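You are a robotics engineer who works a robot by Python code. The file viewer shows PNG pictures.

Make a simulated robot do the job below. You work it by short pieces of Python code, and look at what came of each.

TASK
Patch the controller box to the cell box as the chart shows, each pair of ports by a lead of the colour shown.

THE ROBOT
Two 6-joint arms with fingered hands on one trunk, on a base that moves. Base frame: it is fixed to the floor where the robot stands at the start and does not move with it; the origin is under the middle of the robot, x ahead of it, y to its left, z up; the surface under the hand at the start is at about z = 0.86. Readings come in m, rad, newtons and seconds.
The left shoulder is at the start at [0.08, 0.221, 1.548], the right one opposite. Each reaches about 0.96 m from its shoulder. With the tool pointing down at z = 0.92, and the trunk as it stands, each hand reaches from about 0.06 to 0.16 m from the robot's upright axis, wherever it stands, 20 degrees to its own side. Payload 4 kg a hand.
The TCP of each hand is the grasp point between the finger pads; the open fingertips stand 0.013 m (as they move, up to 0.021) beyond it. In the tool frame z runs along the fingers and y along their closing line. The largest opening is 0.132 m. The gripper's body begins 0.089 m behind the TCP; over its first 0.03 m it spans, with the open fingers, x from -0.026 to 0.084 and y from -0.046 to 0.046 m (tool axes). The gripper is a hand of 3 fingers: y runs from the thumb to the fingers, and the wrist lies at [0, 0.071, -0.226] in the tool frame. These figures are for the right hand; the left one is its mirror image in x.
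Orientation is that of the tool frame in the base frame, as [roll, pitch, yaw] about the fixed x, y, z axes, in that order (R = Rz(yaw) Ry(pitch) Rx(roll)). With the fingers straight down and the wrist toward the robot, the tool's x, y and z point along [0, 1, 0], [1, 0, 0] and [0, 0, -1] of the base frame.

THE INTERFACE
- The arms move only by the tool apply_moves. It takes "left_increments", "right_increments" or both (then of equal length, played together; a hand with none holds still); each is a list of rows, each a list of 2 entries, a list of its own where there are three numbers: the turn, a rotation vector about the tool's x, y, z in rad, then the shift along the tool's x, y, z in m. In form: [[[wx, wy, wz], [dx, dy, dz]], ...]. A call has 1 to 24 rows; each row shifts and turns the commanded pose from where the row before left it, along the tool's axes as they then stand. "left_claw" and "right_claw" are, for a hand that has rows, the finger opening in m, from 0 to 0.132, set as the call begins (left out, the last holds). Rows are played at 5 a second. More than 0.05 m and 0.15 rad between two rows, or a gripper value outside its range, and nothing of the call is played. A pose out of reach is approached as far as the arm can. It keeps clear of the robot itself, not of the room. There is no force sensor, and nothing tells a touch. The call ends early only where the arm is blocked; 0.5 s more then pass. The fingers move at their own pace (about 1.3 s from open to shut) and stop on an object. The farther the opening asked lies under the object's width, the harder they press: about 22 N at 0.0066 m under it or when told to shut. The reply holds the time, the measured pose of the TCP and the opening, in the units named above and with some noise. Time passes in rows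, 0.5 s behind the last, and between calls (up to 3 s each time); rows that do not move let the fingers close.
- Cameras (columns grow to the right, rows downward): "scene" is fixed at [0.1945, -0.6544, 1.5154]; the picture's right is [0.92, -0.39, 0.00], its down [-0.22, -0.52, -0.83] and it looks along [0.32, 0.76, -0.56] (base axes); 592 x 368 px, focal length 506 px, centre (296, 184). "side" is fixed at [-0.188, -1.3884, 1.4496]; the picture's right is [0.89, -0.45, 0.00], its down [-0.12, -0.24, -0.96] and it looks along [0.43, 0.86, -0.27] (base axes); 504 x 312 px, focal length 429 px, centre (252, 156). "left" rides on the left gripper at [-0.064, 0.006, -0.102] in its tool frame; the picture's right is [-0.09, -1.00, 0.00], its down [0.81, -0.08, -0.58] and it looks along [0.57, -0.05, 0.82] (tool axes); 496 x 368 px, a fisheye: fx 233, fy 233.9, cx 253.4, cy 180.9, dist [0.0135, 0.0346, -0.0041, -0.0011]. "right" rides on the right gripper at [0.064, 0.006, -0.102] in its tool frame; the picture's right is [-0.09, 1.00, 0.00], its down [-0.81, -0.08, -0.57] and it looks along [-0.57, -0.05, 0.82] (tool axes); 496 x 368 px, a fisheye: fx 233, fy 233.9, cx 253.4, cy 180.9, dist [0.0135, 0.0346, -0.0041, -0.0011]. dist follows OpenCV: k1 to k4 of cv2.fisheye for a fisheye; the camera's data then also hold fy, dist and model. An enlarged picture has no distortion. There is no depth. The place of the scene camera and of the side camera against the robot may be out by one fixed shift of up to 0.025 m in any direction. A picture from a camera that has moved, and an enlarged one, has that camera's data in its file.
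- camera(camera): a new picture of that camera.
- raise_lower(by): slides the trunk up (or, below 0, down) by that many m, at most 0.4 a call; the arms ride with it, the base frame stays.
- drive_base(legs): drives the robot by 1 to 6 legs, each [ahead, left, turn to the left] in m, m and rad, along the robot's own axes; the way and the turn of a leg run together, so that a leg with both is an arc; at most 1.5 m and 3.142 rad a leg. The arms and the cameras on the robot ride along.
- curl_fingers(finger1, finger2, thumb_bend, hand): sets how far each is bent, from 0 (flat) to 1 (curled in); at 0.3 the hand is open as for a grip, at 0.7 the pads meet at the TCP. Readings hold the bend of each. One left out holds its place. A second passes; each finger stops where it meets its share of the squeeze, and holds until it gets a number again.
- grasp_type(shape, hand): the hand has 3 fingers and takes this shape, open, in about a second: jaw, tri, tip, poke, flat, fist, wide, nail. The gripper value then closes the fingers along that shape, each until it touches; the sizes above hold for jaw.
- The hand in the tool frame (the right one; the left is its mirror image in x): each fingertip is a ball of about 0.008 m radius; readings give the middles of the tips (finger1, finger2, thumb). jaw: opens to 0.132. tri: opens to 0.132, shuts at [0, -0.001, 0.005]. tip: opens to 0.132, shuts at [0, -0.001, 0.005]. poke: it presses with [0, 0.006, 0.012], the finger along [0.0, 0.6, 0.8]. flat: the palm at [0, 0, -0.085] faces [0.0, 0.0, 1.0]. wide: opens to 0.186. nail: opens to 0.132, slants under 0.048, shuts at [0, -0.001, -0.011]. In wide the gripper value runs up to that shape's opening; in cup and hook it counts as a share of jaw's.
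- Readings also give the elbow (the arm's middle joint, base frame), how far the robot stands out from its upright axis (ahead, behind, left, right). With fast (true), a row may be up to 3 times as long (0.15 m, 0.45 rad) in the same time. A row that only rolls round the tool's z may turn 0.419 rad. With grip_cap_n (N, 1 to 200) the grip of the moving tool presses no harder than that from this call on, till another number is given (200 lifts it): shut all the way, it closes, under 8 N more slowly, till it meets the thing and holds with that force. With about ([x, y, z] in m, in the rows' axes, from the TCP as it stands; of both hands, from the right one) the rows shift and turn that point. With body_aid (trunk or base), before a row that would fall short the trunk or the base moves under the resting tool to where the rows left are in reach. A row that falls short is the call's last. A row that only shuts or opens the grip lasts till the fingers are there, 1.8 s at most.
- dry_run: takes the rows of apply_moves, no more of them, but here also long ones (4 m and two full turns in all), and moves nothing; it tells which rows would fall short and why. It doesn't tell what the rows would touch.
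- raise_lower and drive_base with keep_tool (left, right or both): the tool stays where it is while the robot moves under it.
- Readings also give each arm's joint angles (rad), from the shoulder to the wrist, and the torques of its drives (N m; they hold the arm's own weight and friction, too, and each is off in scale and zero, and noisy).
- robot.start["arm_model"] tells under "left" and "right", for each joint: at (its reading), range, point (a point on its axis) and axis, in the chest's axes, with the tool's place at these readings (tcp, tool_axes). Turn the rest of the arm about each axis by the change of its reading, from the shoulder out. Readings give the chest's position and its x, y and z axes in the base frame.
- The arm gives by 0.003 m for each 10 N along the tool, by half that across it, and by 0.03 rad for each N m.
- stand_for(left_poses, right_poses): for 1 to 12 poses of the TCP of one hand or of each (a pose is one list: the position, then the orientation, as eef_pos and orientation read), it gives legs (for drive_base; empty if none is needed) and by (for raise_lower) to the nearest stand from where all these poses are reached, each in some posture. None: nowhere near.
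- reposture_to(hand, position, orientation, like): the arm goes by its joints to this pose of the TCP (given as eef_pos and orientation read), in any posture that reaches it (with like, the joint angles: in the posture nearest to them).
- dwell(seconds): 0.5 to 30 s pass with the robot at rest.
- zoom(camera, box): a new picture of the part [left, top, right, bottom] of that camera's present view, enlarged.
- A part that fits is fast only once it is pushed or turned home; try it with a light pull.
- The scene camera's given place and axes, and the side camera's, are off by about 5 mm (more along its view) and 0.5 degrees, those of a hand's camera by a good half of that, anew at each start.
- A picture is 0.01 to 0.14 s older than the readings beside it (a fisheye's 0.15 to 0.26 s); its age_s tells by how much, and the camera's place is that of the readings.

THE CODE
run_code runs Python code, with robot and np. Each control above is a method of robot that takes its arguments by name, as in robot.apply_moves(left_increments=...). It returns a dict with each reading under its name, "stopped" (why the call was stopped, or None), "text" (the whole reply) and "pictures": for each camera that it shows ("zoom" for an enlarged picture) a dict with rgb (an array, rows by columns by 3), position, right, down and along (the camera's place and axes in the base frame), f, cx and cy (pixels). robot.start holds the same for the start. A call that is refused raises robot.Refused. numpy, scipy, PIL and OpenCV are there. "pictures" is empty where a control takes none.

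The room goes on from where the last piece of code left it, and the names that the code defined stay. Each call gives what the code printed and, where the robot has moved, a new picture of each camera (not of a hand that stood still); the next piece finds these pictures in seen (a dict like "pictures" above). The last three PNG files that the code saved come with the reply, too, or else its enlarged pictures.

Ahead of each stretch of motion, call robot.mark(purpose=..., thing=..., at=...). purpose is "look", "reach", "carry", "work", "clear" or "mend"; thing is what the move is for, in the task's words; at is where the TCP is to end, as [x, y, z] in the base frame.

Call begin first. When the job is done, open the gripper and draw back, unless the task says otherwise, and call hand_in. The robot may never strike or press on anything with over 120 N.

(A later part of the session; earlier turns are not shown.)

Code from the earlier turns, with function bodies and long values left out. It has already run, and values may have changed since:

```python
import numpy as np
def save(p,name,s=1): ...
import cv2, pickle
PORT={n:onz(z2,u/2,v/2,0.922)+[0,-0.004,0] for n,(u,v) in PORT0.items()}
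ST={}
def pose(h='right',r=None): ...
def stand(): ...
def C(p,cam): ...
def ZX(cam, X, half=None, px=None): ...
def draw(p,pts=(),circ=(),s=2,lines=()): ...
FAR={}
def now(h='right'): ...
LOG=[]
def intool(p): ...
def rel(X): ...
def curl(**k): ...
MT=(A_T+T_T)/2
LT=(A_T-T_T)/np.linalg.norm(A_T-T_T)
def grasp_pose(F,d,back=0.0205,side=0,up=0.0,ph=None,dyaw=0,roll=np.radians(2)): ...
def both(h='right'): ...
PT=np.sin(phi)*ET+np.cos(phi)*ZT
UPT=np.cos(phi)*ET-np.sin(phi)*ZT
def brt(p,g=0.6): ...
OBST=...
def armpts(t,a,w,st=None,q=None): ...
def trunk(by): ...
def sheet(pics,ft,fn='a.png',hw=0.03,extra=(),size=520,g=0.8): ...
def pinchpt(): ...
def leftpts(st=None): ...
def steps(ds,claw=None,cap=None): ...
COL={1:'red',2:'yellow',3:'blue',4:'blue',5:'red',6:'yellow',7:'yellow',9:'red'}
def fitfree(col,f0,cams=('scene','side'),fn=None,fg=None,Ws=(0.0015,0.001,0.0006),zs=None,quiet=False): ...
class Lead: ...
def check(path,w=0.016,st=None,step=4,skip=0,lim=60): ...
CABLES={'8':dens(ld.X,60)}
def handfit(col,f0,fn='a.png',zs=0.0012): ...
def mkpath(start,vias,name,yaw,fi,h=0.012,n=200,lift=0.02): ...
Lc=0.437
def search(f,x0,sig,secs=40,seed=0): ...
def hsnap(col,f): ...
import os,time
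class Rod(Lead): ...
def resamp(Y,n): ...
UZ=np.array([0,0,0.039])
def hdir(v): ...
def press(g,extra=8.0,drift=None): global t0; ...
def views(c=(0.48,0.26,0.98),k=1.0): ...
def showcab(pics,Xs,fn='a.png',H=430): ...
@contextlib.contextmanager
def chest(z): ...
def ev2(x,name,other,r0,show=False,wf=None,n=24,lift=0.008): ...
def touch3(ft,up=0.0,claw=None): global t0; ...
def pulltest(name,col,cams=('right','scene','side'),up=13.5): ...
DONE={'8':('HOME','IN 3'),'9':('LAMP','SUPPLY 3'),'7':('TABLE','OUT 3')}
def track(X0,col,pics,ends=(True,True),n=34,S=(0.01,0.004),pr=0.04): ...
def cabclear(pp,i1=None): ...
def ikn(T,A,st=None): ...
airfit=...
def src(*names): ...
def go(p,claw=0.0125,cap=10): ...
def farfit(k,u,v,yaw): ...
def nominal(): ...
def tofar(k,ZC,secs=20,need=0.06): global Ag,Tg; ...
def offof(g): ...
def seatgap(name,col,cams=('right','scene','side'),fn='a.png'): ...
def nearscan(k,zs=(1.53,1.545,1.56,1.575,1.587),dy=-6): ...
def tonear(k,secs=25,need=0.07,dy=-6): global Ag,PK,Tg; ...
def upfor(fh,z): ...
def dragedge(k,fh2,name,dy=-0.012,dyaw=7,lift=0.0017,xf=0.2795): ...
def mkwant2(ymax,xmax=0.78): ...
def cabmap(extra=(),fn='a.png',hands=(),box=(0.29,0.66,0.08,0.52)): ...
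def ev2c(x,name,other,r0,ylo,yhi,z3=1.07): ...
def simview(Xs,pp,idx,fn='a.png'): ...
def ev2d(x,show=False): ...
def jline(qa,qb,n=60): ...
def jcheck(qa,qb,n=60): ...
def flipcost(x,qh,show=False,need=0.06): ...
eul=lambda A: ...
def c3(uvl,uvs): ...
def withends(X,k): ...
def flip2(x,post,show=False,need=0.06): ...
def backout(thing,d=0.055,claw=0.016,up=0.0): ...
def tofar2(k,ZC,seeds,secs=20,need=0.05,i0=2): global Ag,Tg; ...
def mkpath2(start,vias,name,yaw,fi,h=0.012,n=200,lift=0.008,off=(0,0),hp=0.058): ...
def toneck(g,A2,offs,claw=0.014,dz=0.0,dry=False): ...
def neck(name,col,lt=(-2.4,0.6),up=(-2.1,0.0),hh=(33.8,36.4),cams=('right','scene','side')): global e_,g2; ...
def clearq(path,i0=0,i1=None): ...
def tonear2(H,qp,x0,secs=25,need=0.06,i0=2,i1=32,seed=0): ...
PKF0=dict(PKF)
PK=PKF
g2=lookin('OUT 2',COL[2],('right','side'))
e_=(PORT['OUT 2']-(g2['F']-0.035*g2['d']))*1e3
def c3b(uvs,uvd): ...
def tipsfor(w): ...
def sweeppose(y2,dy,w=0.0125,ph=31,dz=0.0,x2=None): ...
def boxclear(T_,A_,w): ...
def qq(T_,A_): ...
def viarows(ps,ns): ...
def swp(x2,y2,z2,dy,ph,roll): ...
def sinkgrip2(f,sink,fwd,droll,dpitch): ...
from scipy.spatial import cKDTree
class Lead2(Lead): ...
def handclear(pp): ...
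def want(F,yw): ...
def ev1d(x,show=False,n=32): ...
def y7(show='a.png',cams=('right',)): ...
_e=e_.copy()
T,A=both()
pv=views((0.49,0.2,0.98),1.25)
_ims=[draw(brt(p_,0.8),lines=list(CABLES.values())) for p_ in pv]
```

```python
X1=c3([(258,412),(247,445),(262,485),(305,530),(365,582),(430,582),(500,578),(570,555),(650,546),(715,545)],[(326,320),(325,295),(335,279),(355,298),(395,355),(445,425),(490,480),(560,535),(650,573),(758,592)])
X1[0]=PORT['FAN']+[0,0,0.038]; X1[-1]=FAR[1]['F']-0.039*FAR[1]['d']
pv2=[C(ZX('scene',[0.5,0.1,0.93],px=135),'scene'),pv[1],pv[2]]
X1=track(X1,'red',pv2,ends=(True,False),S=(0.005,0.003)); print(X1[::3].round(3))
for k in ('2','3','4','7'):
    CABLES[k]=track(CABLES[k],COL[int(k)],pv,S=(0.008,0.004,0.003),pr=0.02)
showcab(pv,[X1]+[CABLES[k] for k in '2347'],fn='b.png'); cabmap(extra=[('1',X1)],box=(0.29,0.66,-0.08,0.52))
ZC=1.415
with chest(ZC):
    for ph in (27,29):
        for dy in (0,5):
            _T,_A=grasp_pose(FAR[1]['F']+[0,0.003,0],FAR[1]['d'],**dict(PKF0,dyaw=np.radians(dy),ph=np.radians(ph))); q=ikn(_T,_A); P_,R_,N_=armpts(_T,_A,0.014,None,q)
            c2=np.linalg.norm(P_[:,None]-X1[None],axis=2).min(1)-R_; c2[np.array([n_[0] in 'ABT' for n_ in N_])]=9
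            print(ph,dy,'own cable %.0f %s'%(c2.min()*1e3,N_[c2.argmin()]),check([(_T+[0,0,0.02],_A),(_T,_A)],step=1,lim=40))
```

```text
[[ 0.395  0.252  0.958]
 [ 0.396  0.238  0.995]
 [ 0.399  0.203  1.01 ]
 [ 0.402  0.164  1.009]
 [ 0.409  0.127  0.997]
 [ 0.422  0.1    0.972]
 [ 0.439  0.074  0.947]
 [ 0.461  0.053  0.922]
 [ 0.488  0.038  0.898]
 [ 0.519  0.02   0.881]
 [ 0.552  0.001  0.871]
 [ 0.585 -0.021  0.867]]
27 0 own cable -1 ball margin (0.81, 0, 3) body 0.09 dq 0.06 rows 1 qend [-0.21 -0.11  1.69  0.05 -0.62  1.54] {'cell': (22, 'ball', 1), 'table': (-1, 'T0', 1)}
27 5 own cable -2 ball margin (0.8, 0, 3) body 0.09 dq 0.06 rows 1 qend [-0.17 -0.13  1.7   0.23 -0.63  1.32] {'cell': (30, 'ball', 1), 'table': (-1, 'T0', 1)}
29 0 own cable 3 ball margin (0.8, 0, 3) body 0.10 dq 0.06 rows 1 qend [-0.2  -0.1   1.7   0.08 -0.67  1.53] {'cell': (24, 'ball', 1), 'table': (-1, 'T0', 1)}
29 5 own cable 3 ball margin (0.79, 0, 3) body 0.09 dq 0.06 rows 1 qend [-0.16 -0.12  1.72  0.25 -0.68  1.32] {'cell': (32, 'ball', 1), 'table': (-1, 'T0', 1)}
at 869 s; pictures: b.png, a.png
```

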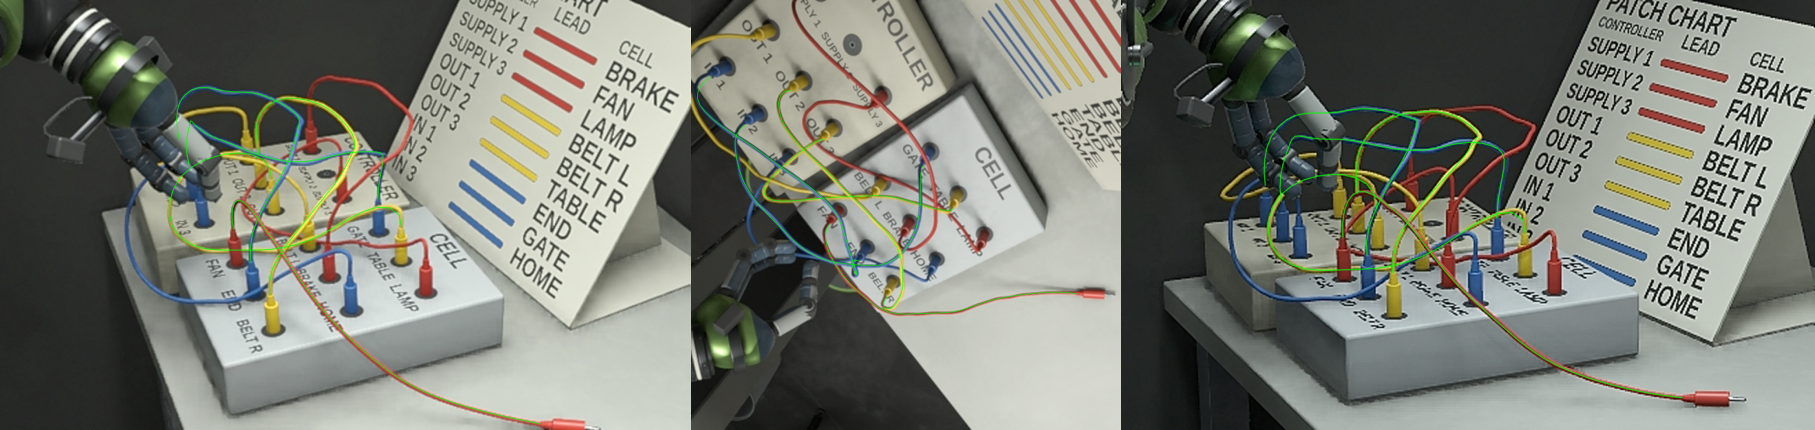

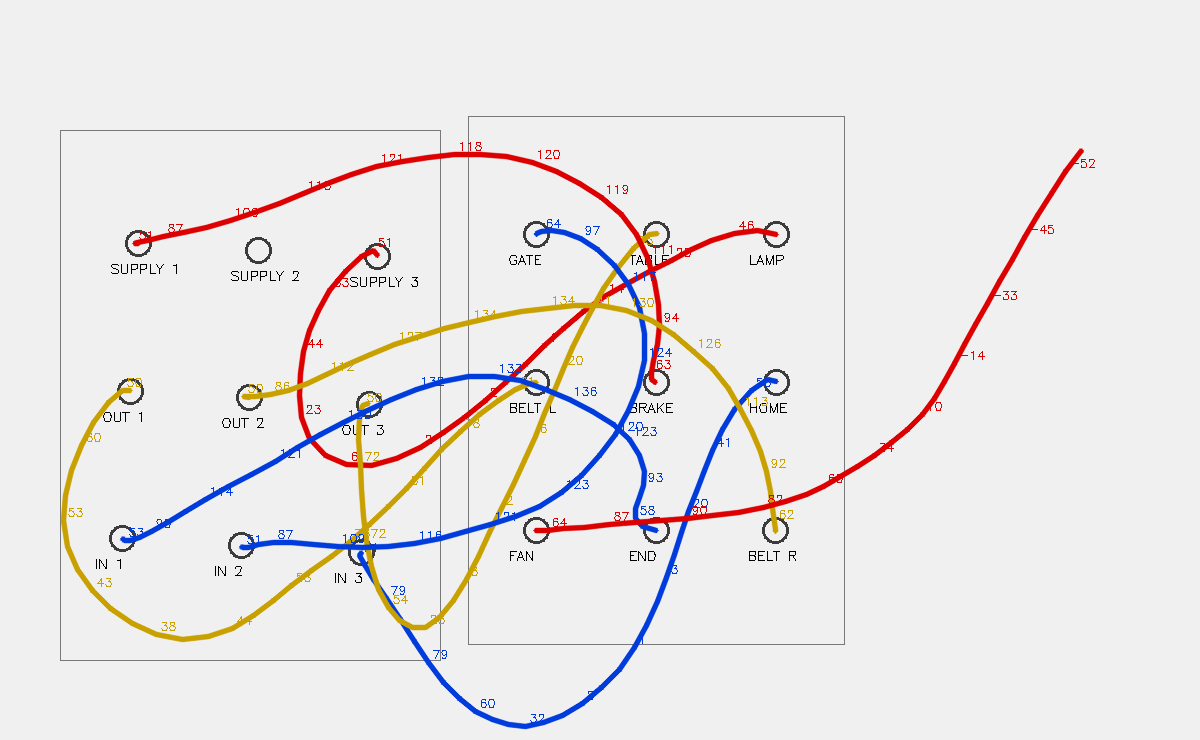

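```python
PKF=dict(PKF0,ph=np.radians(29))
_S=np.concatenate([resamp(np.r_[[PORT[DONE[k][0]]],CABLES[k],[PORT[DONE[k][1]]]],170) for k in '2345'])+[0.006,0.0,-0.005]; STR=cKDTree(_S)
class Rod2(Rod):
    def sdf(s,X):
        d,n=Lead.sdf(s,X); e,i=STR.query(X); nn=(X-_S[i])/np.maximum(e,1e-9)[:,None]; e=e-0.0095-s.r; m=e<d; m[:2]=False; m[-3:]=False; d=np.where(m,e,d); n[m]=nn[m]; return d,n
def rodlay2(P,Xc,f,Lg=0.105,gj=1.1):
    r=Rod2(np.r_[[P],resamp(np.r_[[P+UZ],Xc,[f['F']-0.039*f['d']]],26),[f['F']]],Lg=Lg,wp=0.3,mu=0.6,L=Lc).setup(gj)
    for i in range(6): r.step({0:P,1:P+UZ,-1:f['F'],-2:f['F']-0.039*f['d']})
    return r
Tg,Ag=grasp_pose(FAR[1]['F'],FAR[1]['d'],**PKF); start=(Tg+[0,0,0.012],Ag)
fi=dict(F=MT+0.016*PT-0.003*UPT,d=(PT+0.05*UPT)/np.linalg.norm(PT+0.05*UPT))
r0=rodlay2(PORT['FAN'],X1[1:-1],dict(F=start[0]+start[1]@fi['F'],d=start[1]@fi['d']))
sg_=np.r_[np.tile([0.012,0.012,0.008,6,5,8],4),1.0]
f_=lambda x:ev2c(x,'SUPPLY 2','FAN',r0,145,149,z3=1.11)+300*max(0,1.06-x[20])+max(0,x[22]-18)+0.3*max(0,x[15]-155)+0.3*max(0,x[21]-152)+300*max(0,x[18]-0.535,0.51-x[18])+300*max(0,x[19]-0.40)
with chest(ZC):
    x0=np.r_[0.60,-0.03,0.97,110,58,135, 0.58,0.09,1.16,120,36,165, 0.58,0.29,1.16,140,25,195, 0.525,0.39,1.07,147,12,215, 147]
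    Xs=ev2(x0,'SUPPLY 2','FAN',r0,show=True)
    x2=search(f_,x0,sg_,secs=130); Xs=ev2(x2,'SUPPLY 2','FAN',r0,show=True)
    pp=mkpath2(start,x2[:-1].reshape(-1,6),'SUPPLY 2',x2[-1],fi,off=(-0.018,0.0)); print(check(pp,lim=70)); print(cabclear(pp)[::10].round(0))
    simview(Xs,mkpath(start,x2[:-1].reshape(-1,6),'SUPPLY 2',x2[-1],fi,n=24,lift=0.008),[0,3,6,9,12,16,20,24])
```

```text
cost 26.1 pen 0.0 touch 6.3 low 0.0 rows 21
 Mp [ 3 10 11 11 11 10  9  7  6  6  8 11 14 14 15 16 17 17 17 17 15 14 11  8  5]
 My [  2   6   8  11  13  15  16  16  16  14  11   8   6   4   3   2   1   0  -1  -3  -6  -8 -10 -11 -11]
 cl [19 37 38 39 40 41 41 41 41 40 39 39 39 38 38 37 38 37 37 36 35 34 33 32 32]
 Tw [  0  -9 -10  -7  -1   8  21  37  57  78  95 104 109 113 116 122 131 137 139 140 143 151 161 181 196]
 un [11 10  6  6  5  6  7  7 10 13 19 24 27 27 26 28 30 33 38 42 43 44 45 45 46]
[[  0.6   -0.03   0.97 110.    58.   135.  ]
 [  0.58   0.09   1.16 120.    36.   165.  ]
 [  0.58   0.29   1.16 140.    25.   195.  ]
 [  0.52   0.39   1.07 147.    12.   215.  ]] 147.0 arch twist 243 {'OUT 1': (4, 132), 'IN 2': (1, 116), 'IN 3': (3, 107)}
evals 347 cost 21.8
cost 21.8 pen 0.0 touch 5.7 low 0.0 rows 22
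 Mp [ 3 10 11 11 10  9  8  5  4  3  4  4  4  4  5  7  8  9 10  9  9  9  8  7  5]
 My [  2   5   8  10  13  15  17  18  18  16  14  13  11  10   8   7   6   4   1  -3  -6  -8  -9 -10 -11]
 cl [19 37 38 39 40 40 41 41 41 40 40 40 39 39 38 38 38 38 37 35 34 33 33 33 32]
 Tw [  0  -5  -1   6  16  26  36  50  71  92 108 120 133 147 158 159 150 136 122 122 132 148 169 187 198]
 un [11 10  6  5  5  5  5  5  6  8 11 12 15 19 22 25 29 33 37 38 41 43 44 45 45]
[[  0.6   -0.05   0.99 104.55  71.73 141.82]
 [  0.55   0.06   1.14  99.56  53.24 158.77]
 [  0.6    0.27   1.13 124.77  43.17 203.95]
 [  0.53   0.25   1.08 125.37  16.55 238.65]] 146.0 arch twist 244 {'OUT 1': (5, 134), 'IN 2': (1, 119), 'IN 3': (3, 109)}
margin (0.1, 84, 3) body 0.08 dq 0.13 rows 24 qend [-0.53  0.78  0.84  0.93 -1.35  2.35] {'cell': (30, 'ball', 0), 'ctrl': (21, 'B0', 199), 'table': (11, 'T0', 0), 'face': (59, 'cam', 199), 'leftarm': (55, 'fore', 192), 'cab8': (69, 'flange', 0), 'cab9': (-2, 'A1', 196), 'cab7': (59, 'A0', 188), 'cab5': (-4, 'T1', 192), 'cab4': (34, 'B1', 164), 'cab3': (35, 'A1', 172), 'cab2': (6, 'A1', 172)}
[ 67.  76.  95. 114. 128. 139. 146. 157. 143. 123. 104.  89.  86.  73.  55.  45.  25.   8.  12.  -2.]
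at 869 s; pictures: a.png
```

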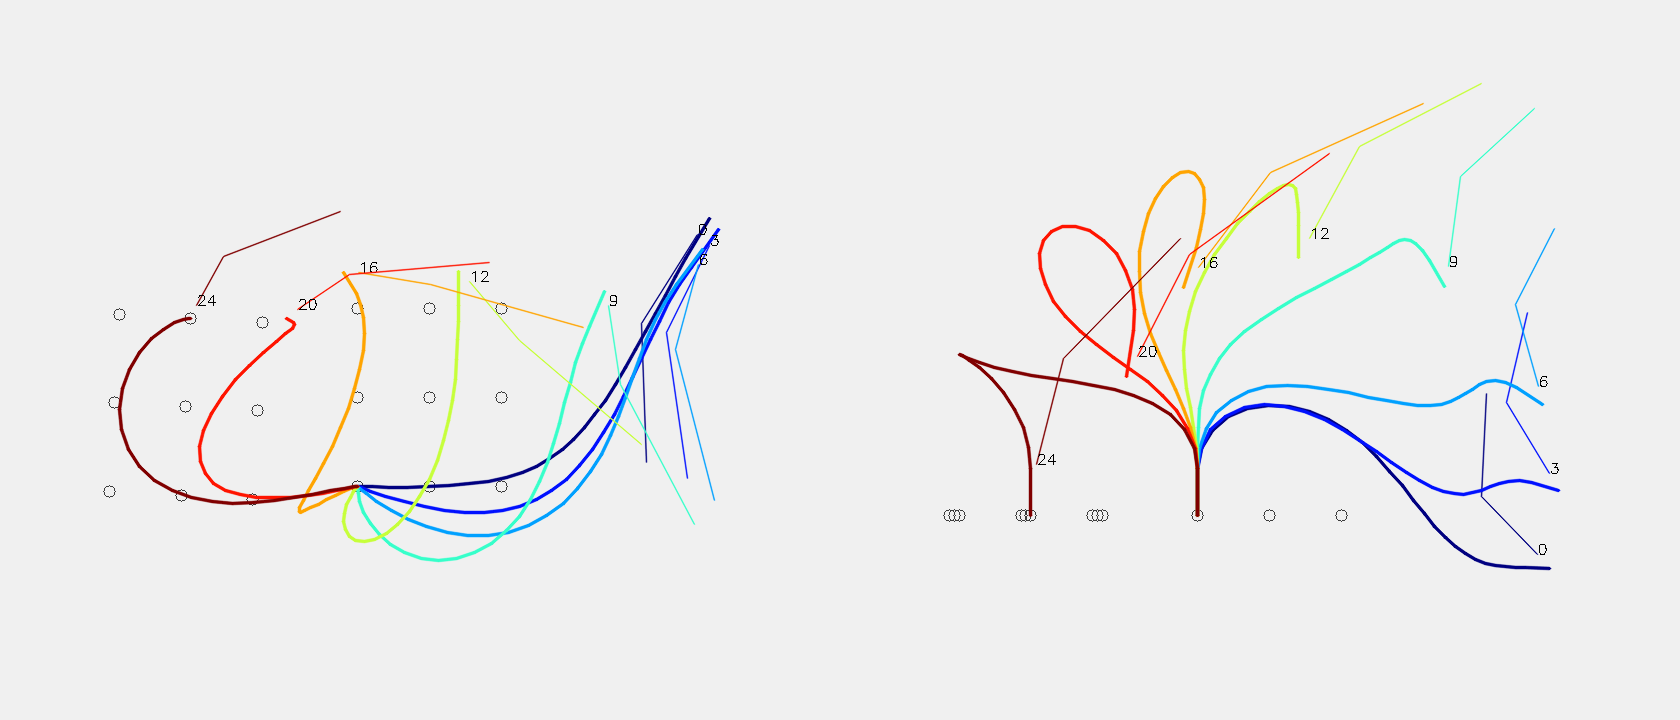

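```python
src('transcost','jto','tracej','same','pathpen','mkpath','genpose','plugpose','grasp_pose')
print(PKF,PK,ZC,stand(),pose()[0],list(CABLES),FAR[1]['F'],FAR[1]['d']); print(X1.round(3)[::3]); print(x2.round(3),sg_)
```

```text
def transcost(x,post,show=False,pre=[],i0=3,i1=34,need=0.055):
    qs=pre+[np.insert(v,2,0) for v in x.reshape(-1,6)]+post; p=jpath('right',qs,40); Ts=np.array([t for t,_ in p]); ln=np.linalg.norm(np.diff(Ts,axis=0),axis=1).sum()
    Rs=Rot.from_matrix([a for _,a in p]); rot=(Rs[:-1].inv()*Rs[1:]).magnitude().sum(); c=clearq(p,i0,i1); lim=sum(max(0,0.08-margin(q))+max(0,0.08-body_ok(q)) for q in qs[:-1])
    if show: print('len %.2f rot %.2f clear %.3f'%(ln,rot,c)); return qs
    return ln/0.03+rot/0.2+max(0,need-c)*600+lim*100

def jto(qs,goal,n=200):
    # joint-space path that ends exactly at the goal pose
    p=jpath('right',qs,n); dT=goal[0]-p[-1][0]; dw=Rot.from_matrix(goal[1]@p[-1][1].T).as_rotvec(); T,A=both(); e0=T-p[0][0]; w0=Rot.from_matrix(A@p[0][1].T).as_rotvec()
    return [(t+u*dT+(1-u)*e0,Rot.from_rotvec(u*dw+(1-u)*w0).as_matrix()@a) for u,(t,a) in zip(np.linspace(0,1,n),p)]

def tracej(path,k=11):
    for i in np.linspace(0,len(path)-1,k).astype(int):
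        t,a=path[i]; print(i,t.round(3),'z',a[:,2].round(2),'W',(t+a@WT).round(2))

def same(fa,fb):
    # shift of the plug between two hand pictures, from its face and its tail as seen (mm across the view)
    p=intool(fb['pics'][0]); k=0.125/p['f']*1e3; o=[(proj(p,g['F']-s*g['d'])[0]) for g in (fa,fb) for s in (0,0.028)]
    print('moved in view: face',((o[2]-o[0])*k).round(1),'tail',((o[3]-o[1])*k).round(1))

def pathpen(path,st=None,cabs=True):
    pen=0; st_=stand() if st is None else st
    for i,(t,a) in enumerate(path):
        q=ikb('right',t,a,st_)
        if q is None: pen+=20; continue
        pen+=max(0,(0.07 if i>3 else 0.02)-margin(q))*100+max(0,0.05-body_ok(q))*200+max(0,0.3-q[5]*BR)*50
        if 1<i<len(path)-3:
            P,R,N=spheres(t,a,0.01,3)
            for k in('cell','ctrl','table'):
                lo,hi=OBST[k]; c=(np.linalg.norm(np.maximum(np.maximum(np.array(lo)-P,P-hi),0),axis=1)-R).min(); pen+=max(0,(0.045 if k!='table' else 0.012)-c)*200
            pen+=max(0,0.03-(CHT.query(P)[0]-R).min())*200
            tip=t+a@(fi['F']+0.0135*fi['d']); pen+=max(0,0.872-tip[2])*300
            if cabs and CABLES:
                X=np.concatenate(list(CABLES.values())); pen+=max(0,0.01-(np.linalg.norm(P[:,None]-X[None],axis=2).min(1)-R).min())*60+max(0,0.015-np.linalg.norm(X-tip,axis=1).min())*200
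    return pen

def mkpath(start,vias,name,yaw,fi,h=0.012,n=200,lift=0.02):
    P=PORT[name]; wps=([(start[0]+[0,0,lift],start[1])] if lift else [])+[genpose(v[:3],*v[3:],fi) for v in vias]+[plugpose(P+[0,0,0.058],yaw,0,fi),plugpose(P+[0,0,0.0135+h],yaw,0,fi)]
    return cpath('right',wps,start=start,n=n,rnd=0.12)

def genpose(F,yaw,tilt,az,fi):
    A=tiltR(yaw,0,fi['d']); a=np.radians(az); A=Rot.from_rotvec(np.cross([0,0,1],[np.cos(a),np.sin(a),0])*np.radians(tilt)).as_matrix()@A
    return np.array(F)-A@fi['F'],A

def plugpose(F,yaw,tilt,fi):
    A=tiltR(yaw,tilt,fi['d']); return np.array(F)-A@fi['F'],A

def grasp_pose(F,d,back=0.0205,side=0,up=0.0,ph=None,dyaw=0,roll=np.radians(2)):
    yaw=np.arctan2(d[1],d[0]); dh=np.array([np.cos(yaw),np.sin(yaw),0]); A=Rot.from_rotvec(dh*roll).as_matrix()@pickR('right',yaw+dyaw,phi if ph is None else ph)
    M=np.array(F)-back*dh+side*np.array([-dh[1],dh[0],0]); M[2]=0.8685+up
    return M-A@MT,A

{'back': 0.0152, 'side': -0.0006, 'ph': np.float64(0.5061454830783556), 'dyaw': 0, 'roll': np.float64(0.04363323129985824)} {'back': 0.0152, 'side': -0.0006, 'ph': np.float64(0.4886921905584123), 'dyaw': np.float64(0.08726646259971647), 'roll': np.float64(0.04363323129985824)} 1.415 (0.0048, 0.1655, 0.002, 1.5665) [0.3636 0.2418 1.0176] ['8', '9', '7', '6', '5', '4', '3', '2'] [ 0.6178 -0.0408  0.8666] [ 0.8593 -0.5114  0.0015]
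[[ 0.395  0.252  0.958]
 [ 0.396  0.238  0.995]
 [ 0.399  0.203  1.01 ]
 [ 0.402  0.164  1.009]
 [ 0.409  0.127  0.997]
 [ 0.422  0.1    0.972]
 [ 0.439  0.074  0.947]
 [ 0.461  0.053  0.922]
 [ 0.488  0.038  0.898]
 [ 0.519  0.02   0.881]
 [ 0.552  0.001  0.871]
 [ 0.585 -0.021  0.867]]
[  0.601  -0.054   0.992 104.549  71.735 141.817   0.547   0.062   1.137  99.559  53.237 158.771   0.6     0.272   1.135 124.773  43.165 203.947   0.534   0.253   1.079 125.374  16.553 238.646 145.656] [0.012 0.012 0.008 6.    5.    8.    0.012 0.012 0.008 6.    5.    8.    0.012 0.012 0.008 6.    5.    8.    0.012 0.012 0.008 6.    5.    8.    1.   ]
at 869 s; pictures: none, as the robot has not moved
```

```python
from PIL import Image
_a=robot.camera(camera='scene')['pictures']['scene']; _b=robot.camera(camera='side')['pictures']['side']
_c=robot.zoom(camera='scene',box=[150,20,470,260])['pictures']['zoom']
Image.fromarray(_c['rgb']).resize((1280,960),Image.LANCZOS).save('a.png')
Image.fromarray(_b['rgb']).resize((1008,624),Image.LANCZOS).save('b.png')
print(_c['rgb'].shape); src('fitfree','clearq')
```

```text
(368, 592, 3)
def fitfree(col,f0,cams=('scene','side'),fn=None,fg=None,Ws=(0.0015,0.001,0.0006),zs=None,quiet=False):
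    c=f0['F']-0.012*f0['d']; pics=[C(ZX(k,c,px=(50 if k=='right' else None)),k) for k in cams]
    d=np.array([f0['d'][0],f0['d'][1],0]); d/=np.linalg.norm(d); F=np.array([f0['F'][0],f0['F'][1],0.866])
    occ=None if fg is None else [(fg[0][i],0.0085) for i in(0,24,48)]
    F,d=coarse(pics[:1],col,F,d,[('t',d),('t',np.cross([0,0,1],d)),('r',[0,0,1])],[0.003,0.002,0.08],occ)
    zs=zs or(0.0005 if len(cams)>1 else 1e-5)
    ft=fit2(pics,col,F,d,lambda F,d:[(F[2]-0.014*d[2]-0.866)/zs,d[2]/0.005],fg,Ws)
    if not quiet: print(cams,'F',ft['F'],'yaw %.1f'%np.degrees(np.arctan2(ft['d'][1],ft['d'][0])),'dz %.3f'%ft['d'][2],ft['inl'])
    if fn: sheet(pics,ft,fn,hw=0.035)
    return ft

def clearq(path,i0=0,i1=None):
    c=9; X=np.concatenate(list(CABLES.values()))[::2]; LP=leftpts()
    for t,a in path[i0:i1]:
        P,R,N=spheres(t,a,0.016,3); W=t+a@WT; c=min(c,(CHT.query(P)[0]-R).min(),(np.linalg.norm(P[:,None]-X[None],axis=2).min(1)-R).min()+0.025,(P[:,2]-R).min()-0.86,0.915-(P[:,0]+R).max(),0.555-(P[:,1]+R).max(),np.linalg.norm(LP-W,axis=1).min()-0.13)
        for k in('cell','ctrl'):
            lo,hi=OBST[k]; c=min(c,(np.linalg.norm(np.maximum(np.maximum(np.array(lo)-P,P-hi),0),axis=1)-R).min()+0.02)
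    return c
at 869 s; pictures: a.png, b.png
```

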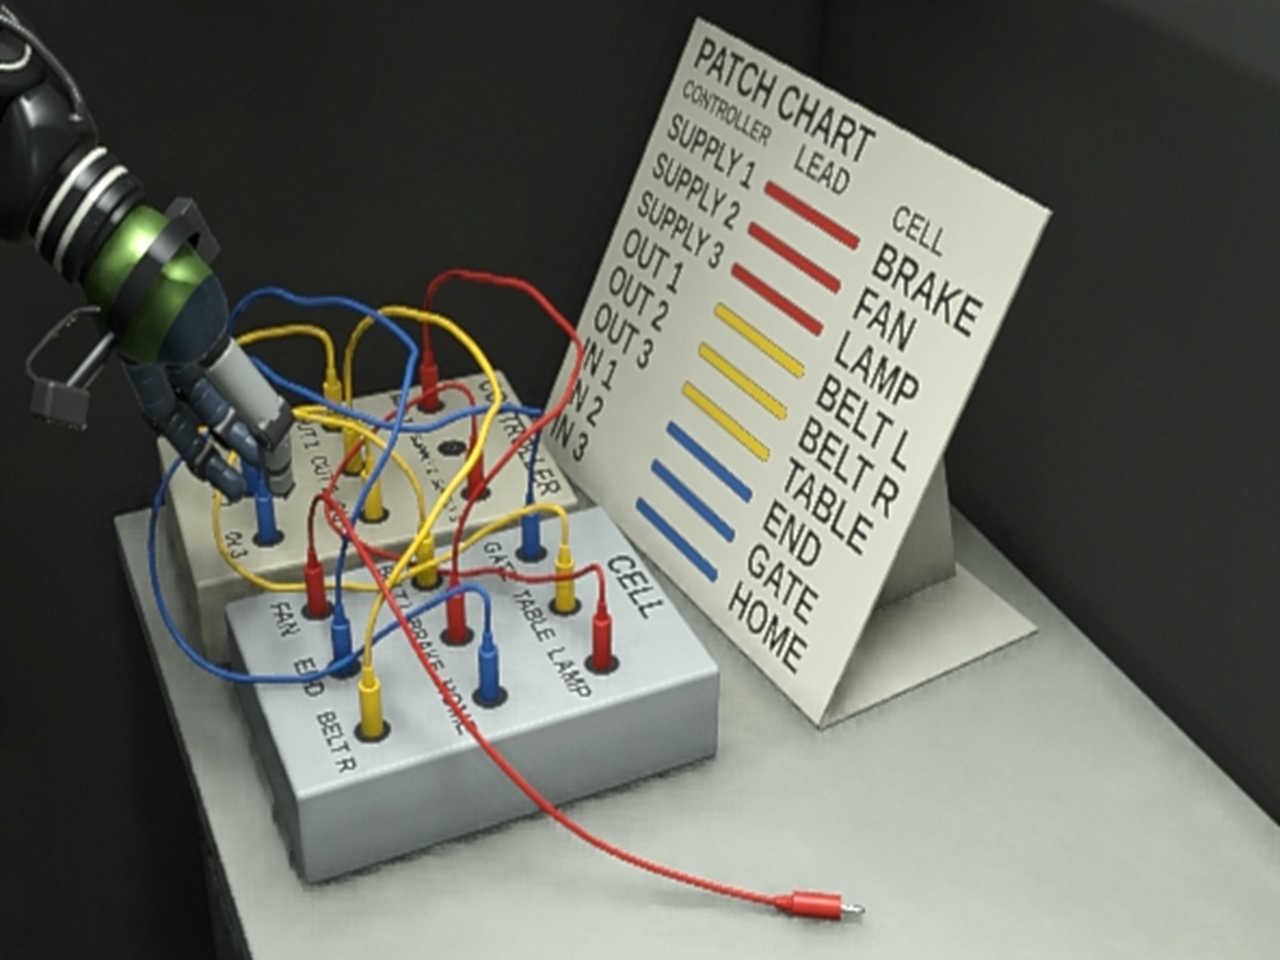

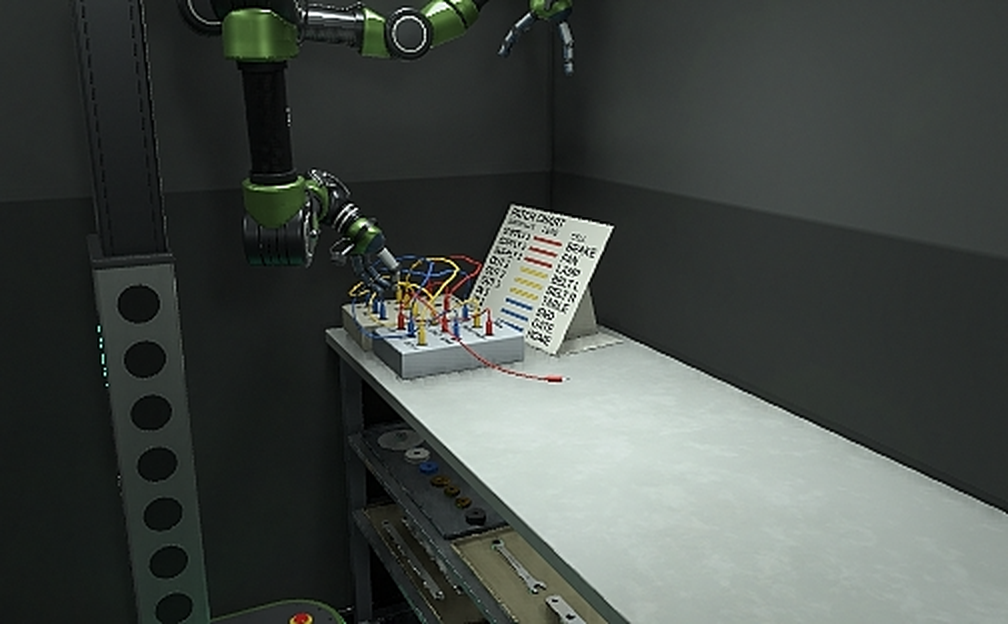

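```python
CABLES['1']=X1
_f=fitfree(COL[1],FAR[1]); print(FAR[1]['F'])
p=tofar2(1,ZC,[(0.38,0.12,1.09,0.15),(0.48,0.0,1.10,0.55)],secs=25)
print(Tg,Ag.round(2))
```

```text
('scene', 'side') F [ 0.6178 -0.0408  0.8666] yaw -30.8 dz 0.002 [(45, 60), (49, 60)]
[ 0.6178 -0.0408  0.8666]
evals 1148 cost 37.1
len 0.53 rot 3.89 clear 0.050
0 [0.364 0.242 1.018] z [ 0.42  0.07 -0.9 ] W [0.24 0.29 1.21]
33 [0.386 0.201 1.074] z [ 0.38  0.22 -0.9 ] W [0.26 0.21 1.28]
66 [0.448 0.171 1.087] z [ 0.45  0.33 -0.83] W [0.31 0.16 1.28]
99 [0.541 0.126 1.086] z [ 0.65  0.44 -0.63] W [0.37 0.09 1.24]
132 [0.589 0.1   1.097] z [ 0.81  0.49 -0.33] W [0.39 0.05 1.21]
165 [0.63  0.035 1.132] z [0.99 0.09 0.05] W [0.4  0.02 1.19]
199 [ 0.604 -0.031  1.045] z [ 0.74 -0.46 -0.49] W [0.41 0.01 1.18]
margin (0.12, 0, 5) body 0.08 dq 0.17 rows 30 qend [-0.19 -0.11  1.76  0.09 -0.72  1.52] {'cab8': (37, 'B1', 0), 'cab5': (55, 'B0', 88), 'cab4': (25, 'A0', 16), 'cab3': (34, 'B0', 68), 'cab2': (23, 'B0', 80), 'cab1': (18, 'T0', 0)}
[ 0.6043 -0.0313  0.8757] [[ 0.59 -0.33  0.74]
 [ 0.1  -0.88 -0.46]
 [ 0.8   0.35 -0.49]]
at 869 s; pictures: 3805_zoom.png, 3806_zoom.png
```

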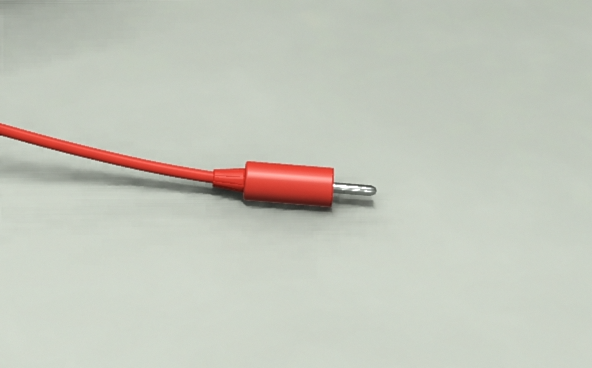

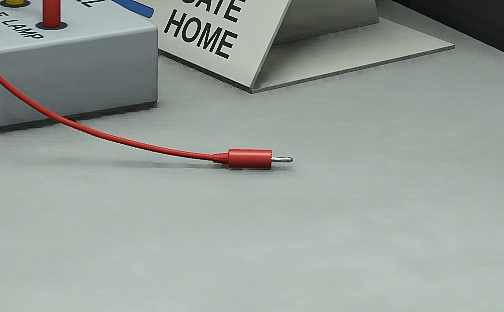

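```python
_st=list(stand()); 
for _dz in (0.10,0.05,0.02,0.0):
    _s=(_st[0],_st[1],_st[2],ZC+_dz); _t=Tg+[0,0,0.018+_dz]
    _q=ikn(*p[-1]); _P,_R,_N=armpts(_t,Ag,0.016,_s,_q)
    _o={k:round(float((np.linalg.norm(_P[:,None]-X[None],axis=2).min(1)-_R).min())*1e3) for k,X in CABLES.items()}
    _o.update({k:round(float((np.linalg.norm(np.maximum(np.maximum(np.array(lo)-_P,_P-hi),0),axis=1)-_R).min())*1e3) for k,(lo,hi) in OBST.items()})
    print(_dz,_o)
print(leftpts().min(0),leftpts()[-3:])
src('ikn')
```

```text
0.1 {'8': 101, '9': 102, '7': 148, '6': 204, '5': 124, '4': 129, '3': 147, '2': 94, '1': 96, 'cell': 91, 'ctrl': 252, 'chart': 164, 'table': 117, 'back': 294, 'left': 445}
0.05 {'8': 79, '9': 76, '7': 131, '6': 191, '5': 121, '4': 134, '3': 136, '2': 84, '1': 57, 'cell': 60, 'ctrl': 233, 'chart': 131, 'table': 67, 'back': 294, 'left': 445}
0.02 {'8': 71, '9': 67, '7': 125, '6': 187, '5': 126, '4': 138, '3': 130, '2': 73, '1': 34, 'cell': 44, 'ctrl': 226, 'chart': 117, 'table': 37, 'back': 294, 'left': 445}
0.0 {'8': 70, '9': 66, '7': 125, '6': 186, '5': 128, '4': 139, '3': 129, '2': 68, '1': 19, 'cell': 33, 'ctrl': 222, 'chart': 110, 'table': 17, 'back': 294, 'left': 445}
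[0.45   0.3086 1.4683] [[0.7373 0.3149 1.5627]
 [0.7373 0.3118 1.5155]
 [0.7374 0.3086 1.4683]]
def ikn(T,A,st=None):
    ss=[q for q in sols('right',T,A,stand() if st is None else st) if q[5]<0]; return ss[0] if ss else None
at 869 s; pictures: none, as the robot has not moved
```

```python
robot.mark(purpose='reach',thing='free plug of the red lead from FAN',at=Tg.tolist())
go(p)
trunk(Tg[2]+0.018-pose()[0][2])
print(pose()[0],stand())
PK=PKF; fh=handfit(COL[1],FAR[1])
```

```text
24 rows fast True [0.6022, -0.0307, 1.0474] [ 0.6043 -0.0313  1.0452] (0.0047, 0.1643, 0.002, 1.5652)
[ 0.601  -0.0304  0.8961] (0.0039, 0.1645, 0.002, 1.4135)
plug [ 0.6165 -0.0374  0.8656] yaw -30.3 [(42, 47)] rel [ 15.58  -2.6  -21.98]
at 877 s; pictures: scene, right, left, side, a.png
```

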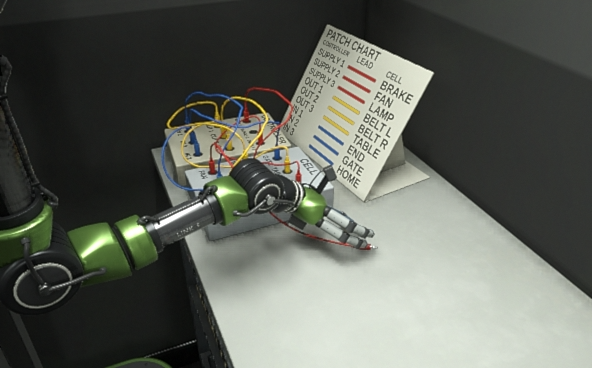

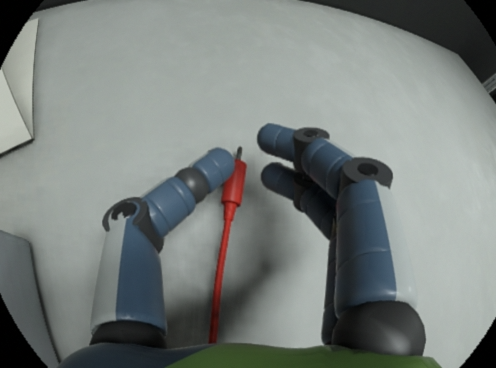

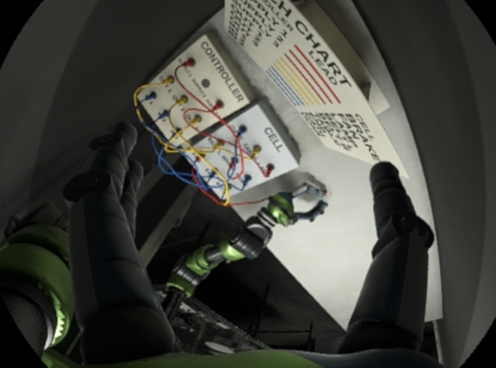

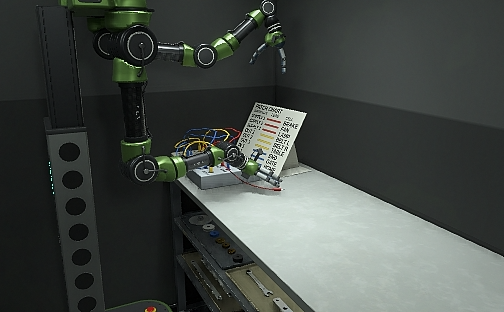

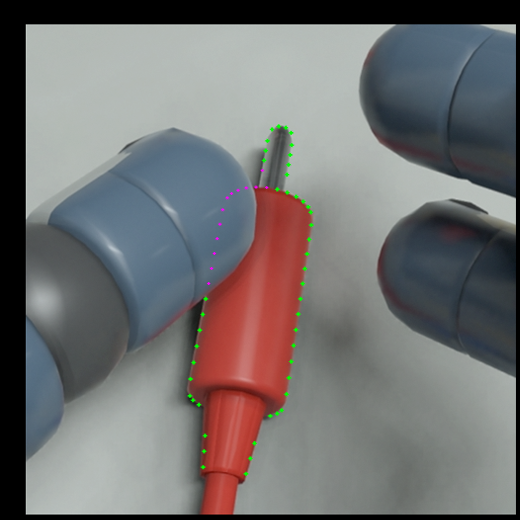

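```python
touch3(fh,up=-0.0003)
fh2=handfit(COL[1],fh)
```

```text
force [2.1 0.3 3.5] z 0.8755 cmd 0.8749 tips [[1.0, 17.0, 0.0], [-0.8, -14.7, 0.9]]
plug [ 0.617  -0.0369  0.8659] yaw -30.4 [(34, 45)] rel [15.61  0.6  -2.18]
at 878 s; pictures: scene, right, side, a.png
```

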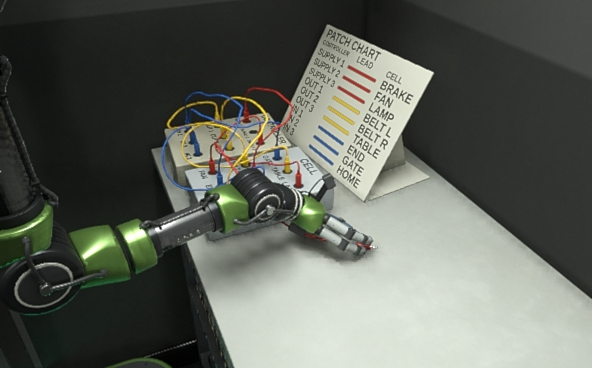

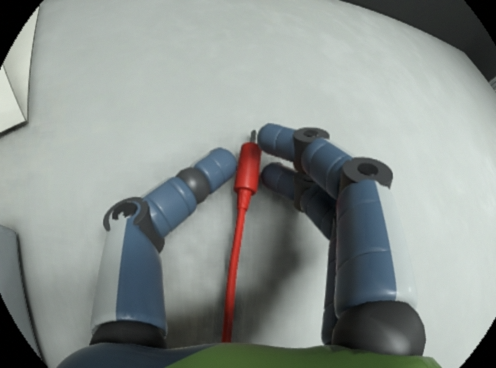

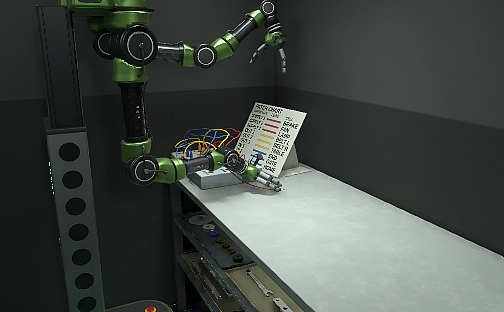

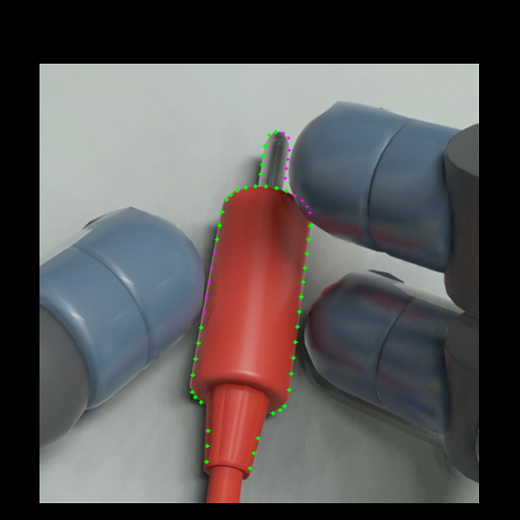

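```python
curl(finger2=0.705,thumb_bend=0.69)
robot.mark(purpose='carry',thing='free plug of the red lead from FAN, to SUPPLY 2',at=(PORT['SUPPLY 2']+[0,0,0.03]).tolist())
steps([(0,0,z) for z in (1.3,0.9,0.9,1.1,2,3,4)])
_T,_A=both()
f=hsnap(COL[1],dict(F=MT+0.0155*PT,d=PT))
print(f['F'],f['d']); sheet([intool(f['pics'][0])],f,'a.png')
```

```text
bend [0.66, 0.67, 0.68] tips rel [[9.16, 5.21, 20.87], [0.97, 15.13, -0.92], [-0.19, -12.63, 0.72]] w 0.0144
t 881.6 F [16.1  1.6 -3. ] lat/up [3.5 3.3] off [0.9 5.4] [(27, 33)] [0.66, 0.67, 0.69] [[1.1, 14.7, 0.4], [-1.1, -11.6, 2.6]]
[-0.0027  0.0021  0.0205] [0.4198 0.2214 0.8802]
at 883 s; pictures: scene, right, side, a.png
```

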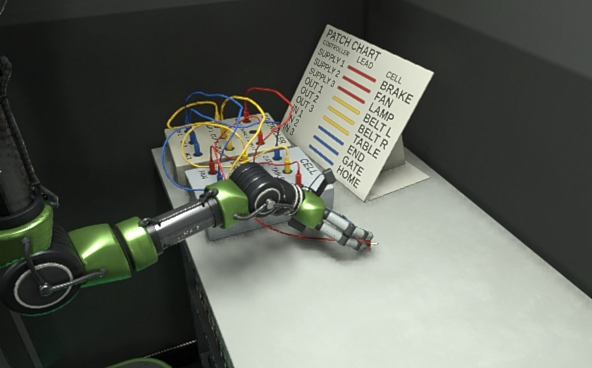

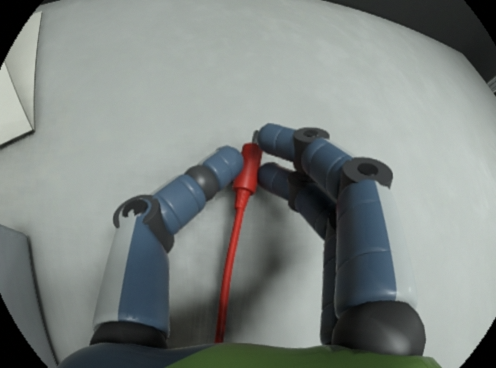

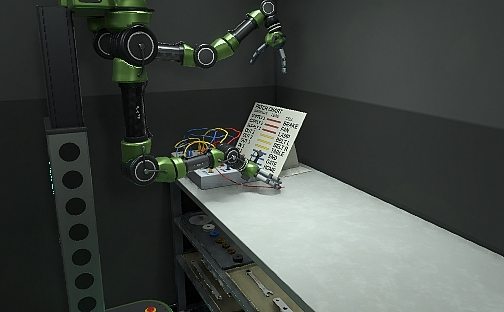

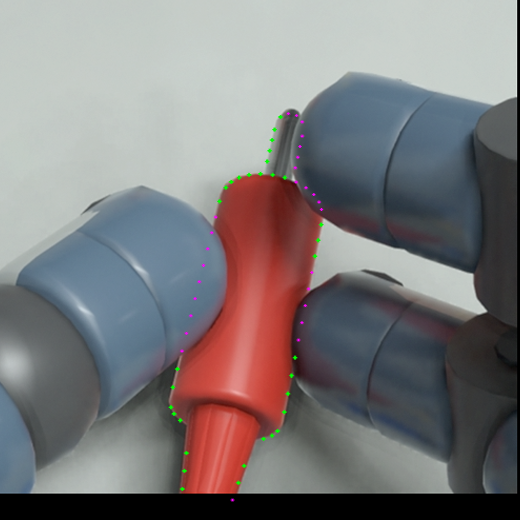

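```python
robot.camera(camera='right'); _T,_A=now()
_fw=airfit(COL[1],dict(F=_T+_A@f['F'],d=_A@f['d']))
_m,_L=pinchpt(); _Ft=_A.T@(_fw['F']-_T); _dt=_A.T@_fw['d']; _e=_m-_Ft
print('off',((_e-_dt*(_e@_dt))@np.c_[LT,UPT]*1e3).round(1),'back',-(_e@_dt)*1e3, 'TCP',_T, 'tips world z',(_T+np.array(ST['right_fingertips'])@_A.T)[:,2])
```

```text
[ 0.6182 -0.0399  0.875 ] az 147 tilt 92 [(12, 23), (23, 32), (13, 39)] mid barrel in hand [ 1.17  0.89 -4.18] lat/up [2.8 6.4]
off [0.7 5.7] back 17.301475482876942 TCP [ 0.6038 -0.0274  0.8859] tips world z [0.8986 0.8783 0.8818]
at 883 s; pictures: a.png
```

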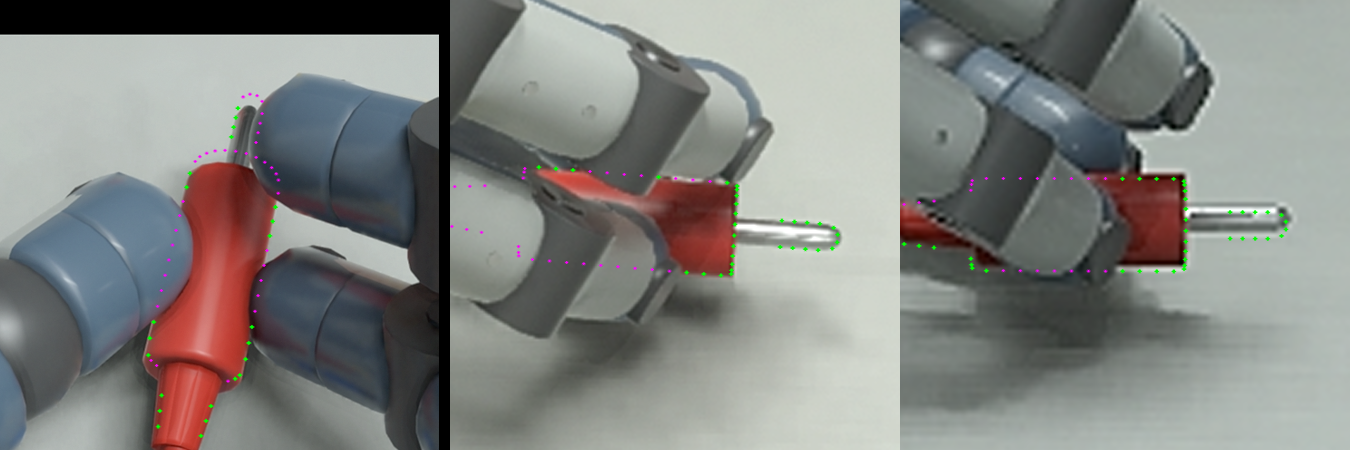

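```python
print(len(LOG))
_prev=None
for _i,_r in enumerate(LOG):
    if 'right_fingertips' not in _r or _r['time']<560: continue
    _b=_r['right_bend']; _t=rel(_r['right_fingertips'])[1:]
    if 0.672<=_b[2]<=0.70 and _b[1]<0.69 and _b[1]>0.655:
        print(_i,'t %.0f'%_r['time'],np.round(_r['right_eef_pos'],3),_b,'d %.1f'%np.linalg.norm(_t[0]-_t[1]),_t[:,1:].round(1).tolist())
```

```text
401
268 t 587 [ 0.295 -0.036  0.879] [0.66, 0.68, 0.69] d 23.3 [[12.2, -1.3], [-10.9, 1.7]]
271 t 591 [ 0.292 -0.036  0.871] [0.66, 0.67, 0.69] d 24.1 [[12.5, -1.8], [-11.4, 1.4]]
272 t 596 [ 0.355 -0.135  0.93 ] [0.66, 0.67, 0.68] d 24.1 [[12.5, -1.8], [-11.4, 1.4]]
273 t 602 [0.507 0.258 1.055] [0.66, 0.67, 0.68] d 24.1 [[12.5, -1.8], [-11.4, 1.4]]
274 t 605 [0.538 0.248 0.963] [0.66, 0.67, 0.68] d 24.1 [[12.5, -1.8], [-11.4, 1.4]]
275 t 607 [0.538 0.249 0.944] [0.66, 0.68, 0.68] d 24.1 [[12.5, -1.8], [-11.4, 1.4]]
289 t 636 [0.462 0.022 1.069] [0.66, 0.68, 0.7] d 24.3 [[13.0, -1.4], [-11.1, 1.7]]
290 t 640 [0.374 0.396 0.965] [0.66, 0.68, 0.7] d 24.3 [[13.0, -1.4], [-11.1, 1.7]]
291 t 644 [0.377 0.393 0.946] [0.66, 0.68, 0.7] d 24.3 [[13.0, -1.4], [-11.1, 1.7]]
309 t 678 [0.362 0.003 0.877] [0.66, 0.67, 0.7] d 25.1 [[13.8, -0.6], [-11.3, 0.3]]
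312 t 682 [ 0.293 -0.006  0.874] [0.67, 0.66, 0.7] d 26.2 [[15.1, -0.6], [-10.9, 1.5]]
313 t 687 [ 0.357 -0.105  0.94 ] [0.67, 0.67, 0.7] d 24.8 [[13.7, -1.3], [-10.9, 1.5]]
314 t 693 [0.399 0.186 1.002] [0.67, 0.67, 0.7] d 24.8 [[13.7, -1.3], [-10.9, 1.5]]
315 t 695 [0.388 0.188 0.96 ] [0.67, 0.67, 0.7] d 24.8 [[13.7, -1.3], [-10.9, 1.5]]
316 t 697 [0.389 0.188 0.944] [0.67, 0.67, 0.7] d 24.8 [[13.7, -1.3], [-10.9, 1.5]]
329 t 722 [0.574 0.091 1.12 ] [0.67, 0.67, 0.7] d 23.0 [[12.6, -2.1], [-10.1, 1.4]]
330 t 727 [0.453 0.419 1.043] [0.67, 0.67, 0.7] d 23.0 [[12.6, -2.1], [-10.1, 1.4]]
331 t 729 [0.4   0.454 0.965] [0.67, 0.67, 0.7] d 22.8 [[12.6, -2.1], [-9.7, 1.9]]
348 t 760 [0.292 0.022 0.872] [0.66, 0.66, 0.7] d 25.4 [[14.3, -0.8], [-11.0, 2.1]]
349 t 765 [ 0.335 -0.082  0.914] [0.66, 0.67, 0.7] d 25.4 [[14.3, -0.8], [-11.0, 2.1]]
350 t 769 [0.388 0.128 0.961] [0.66, 0.67, 0.7] d 25.4 [[14.3, -0.8], [-11.0, 2.1]]
380 t 836 [0.292 0.022 0.877] [0.66, 0.68, 0.7] d 23.6 [[13.5, -0.8], [-10.0, 1.8]]
381 t 837 [0.295 0.022 0.878] [0.66, 0.68, 0.7] d 23.6 [[13.5, -0.8], [-10.0, 1.8]]
384 t 840 [0.297 0.022 0.873] [0.66, 0.68, 0.68] d 25.0 [[11.8, -0.8], [-13.2, -0.9]]
385 t 846 [ 0.338 -0.138  0.937] [0.66, 0.67, 0.7] d 24.3 [[14.2, -0.4], [-9.9, 2.1]]
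386 t 851 [0.382 0.238 0.998] [0.66, 0.67, 0.7] d 24.3 [[14.2, -0.4], [-9.9, 2.1]]
387 t 852 [0.38  0.243 0.96 ] [0.66, 0.67, 0.7] d 24.3 [[14.2, -0.4], [-9.9, 2.1]]
388 t 854 [0.384 0.271 0.953] [0.66, 0.67, 0.7] d 24.3 [[14.2, -0.4], [-9.9, 2.1]]
389 t 857 [0.388 0.25  0.956] [0.66, 0.67, 0.7] d 24.3 [[14.2, -0.4], [-9.9, 2.1]]
390 t 859 [0.389 0.248 0.943] [0.66, 0.68, 0.68] d 27.7 [[14.0, -0.7], [-13.7, 0.1]]
399 t 880 [ 0.603 -0.027  0.876] [0.66, 0.67, 0.68] d 27.8 [[15.1, -0.9], [-12.6, 0.7]]
400 t 882 [ 0.603 -0.028  0.887] [0.66, 0.67, 0.69] d 26.5 [[14.7, 0.4], [-11.6, 2.6]]
at 883 s; pictures: none, as the robot has not moved
```

```python
CABLES.pop('1',None)
fi=dict(F=f['F'].copy(),d=f['d'].copy()); start=both()
_T,_A=now(); _fw=dict(F=_T+_A@fi['F'],d=_A@fi['d'])
r0=rodlay2(PORT['FAN'],X1[1:-1],_fw)
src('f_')
x0=np.array([0.60,-0.05,0.99,105,70,142, 0.56,0.07,1.15,105,50,160, 0.59,0.28,1.14,130,38,203, 0.52,0.38,1.07,147,12,215, 147.])
_t=time.time(); Xs=ev2(x0,'SUPPLY 2','FAN',r0,show=True); print(time.time()-_t)
```

```text
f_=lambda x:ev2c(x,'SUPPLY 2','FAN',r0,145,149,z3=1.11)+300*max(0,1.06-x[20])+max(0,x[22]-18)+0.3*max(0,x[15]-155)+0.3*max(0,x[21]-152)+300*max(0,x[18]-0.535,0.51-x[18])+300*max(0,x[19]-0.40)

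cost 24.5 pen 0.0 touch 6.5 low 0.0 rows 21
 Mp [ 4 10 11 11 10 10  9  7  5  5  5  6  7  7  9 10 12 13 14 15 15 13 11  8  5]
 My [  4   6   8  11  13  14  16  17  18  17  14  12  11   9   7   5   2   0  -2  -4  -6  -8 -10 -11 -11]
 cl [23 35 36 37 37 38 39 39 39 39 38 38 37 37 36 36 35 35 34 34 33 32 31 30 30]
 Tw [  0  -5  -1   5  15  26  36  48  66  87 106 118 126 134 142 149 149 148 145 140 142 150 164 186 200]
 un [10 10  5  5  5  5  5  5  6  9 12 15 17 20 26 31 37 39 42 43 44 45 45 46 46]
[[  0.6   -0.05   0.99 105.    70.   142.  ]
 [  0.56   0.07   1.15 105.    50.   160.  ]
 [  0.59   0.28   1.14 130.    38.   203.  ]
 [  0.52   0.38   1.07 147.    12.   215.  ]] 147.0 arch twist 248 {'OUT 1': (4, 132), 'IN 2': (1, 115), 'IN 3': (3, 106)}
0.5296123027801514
at 883 s; pictures: none, as the robot has not moved
```

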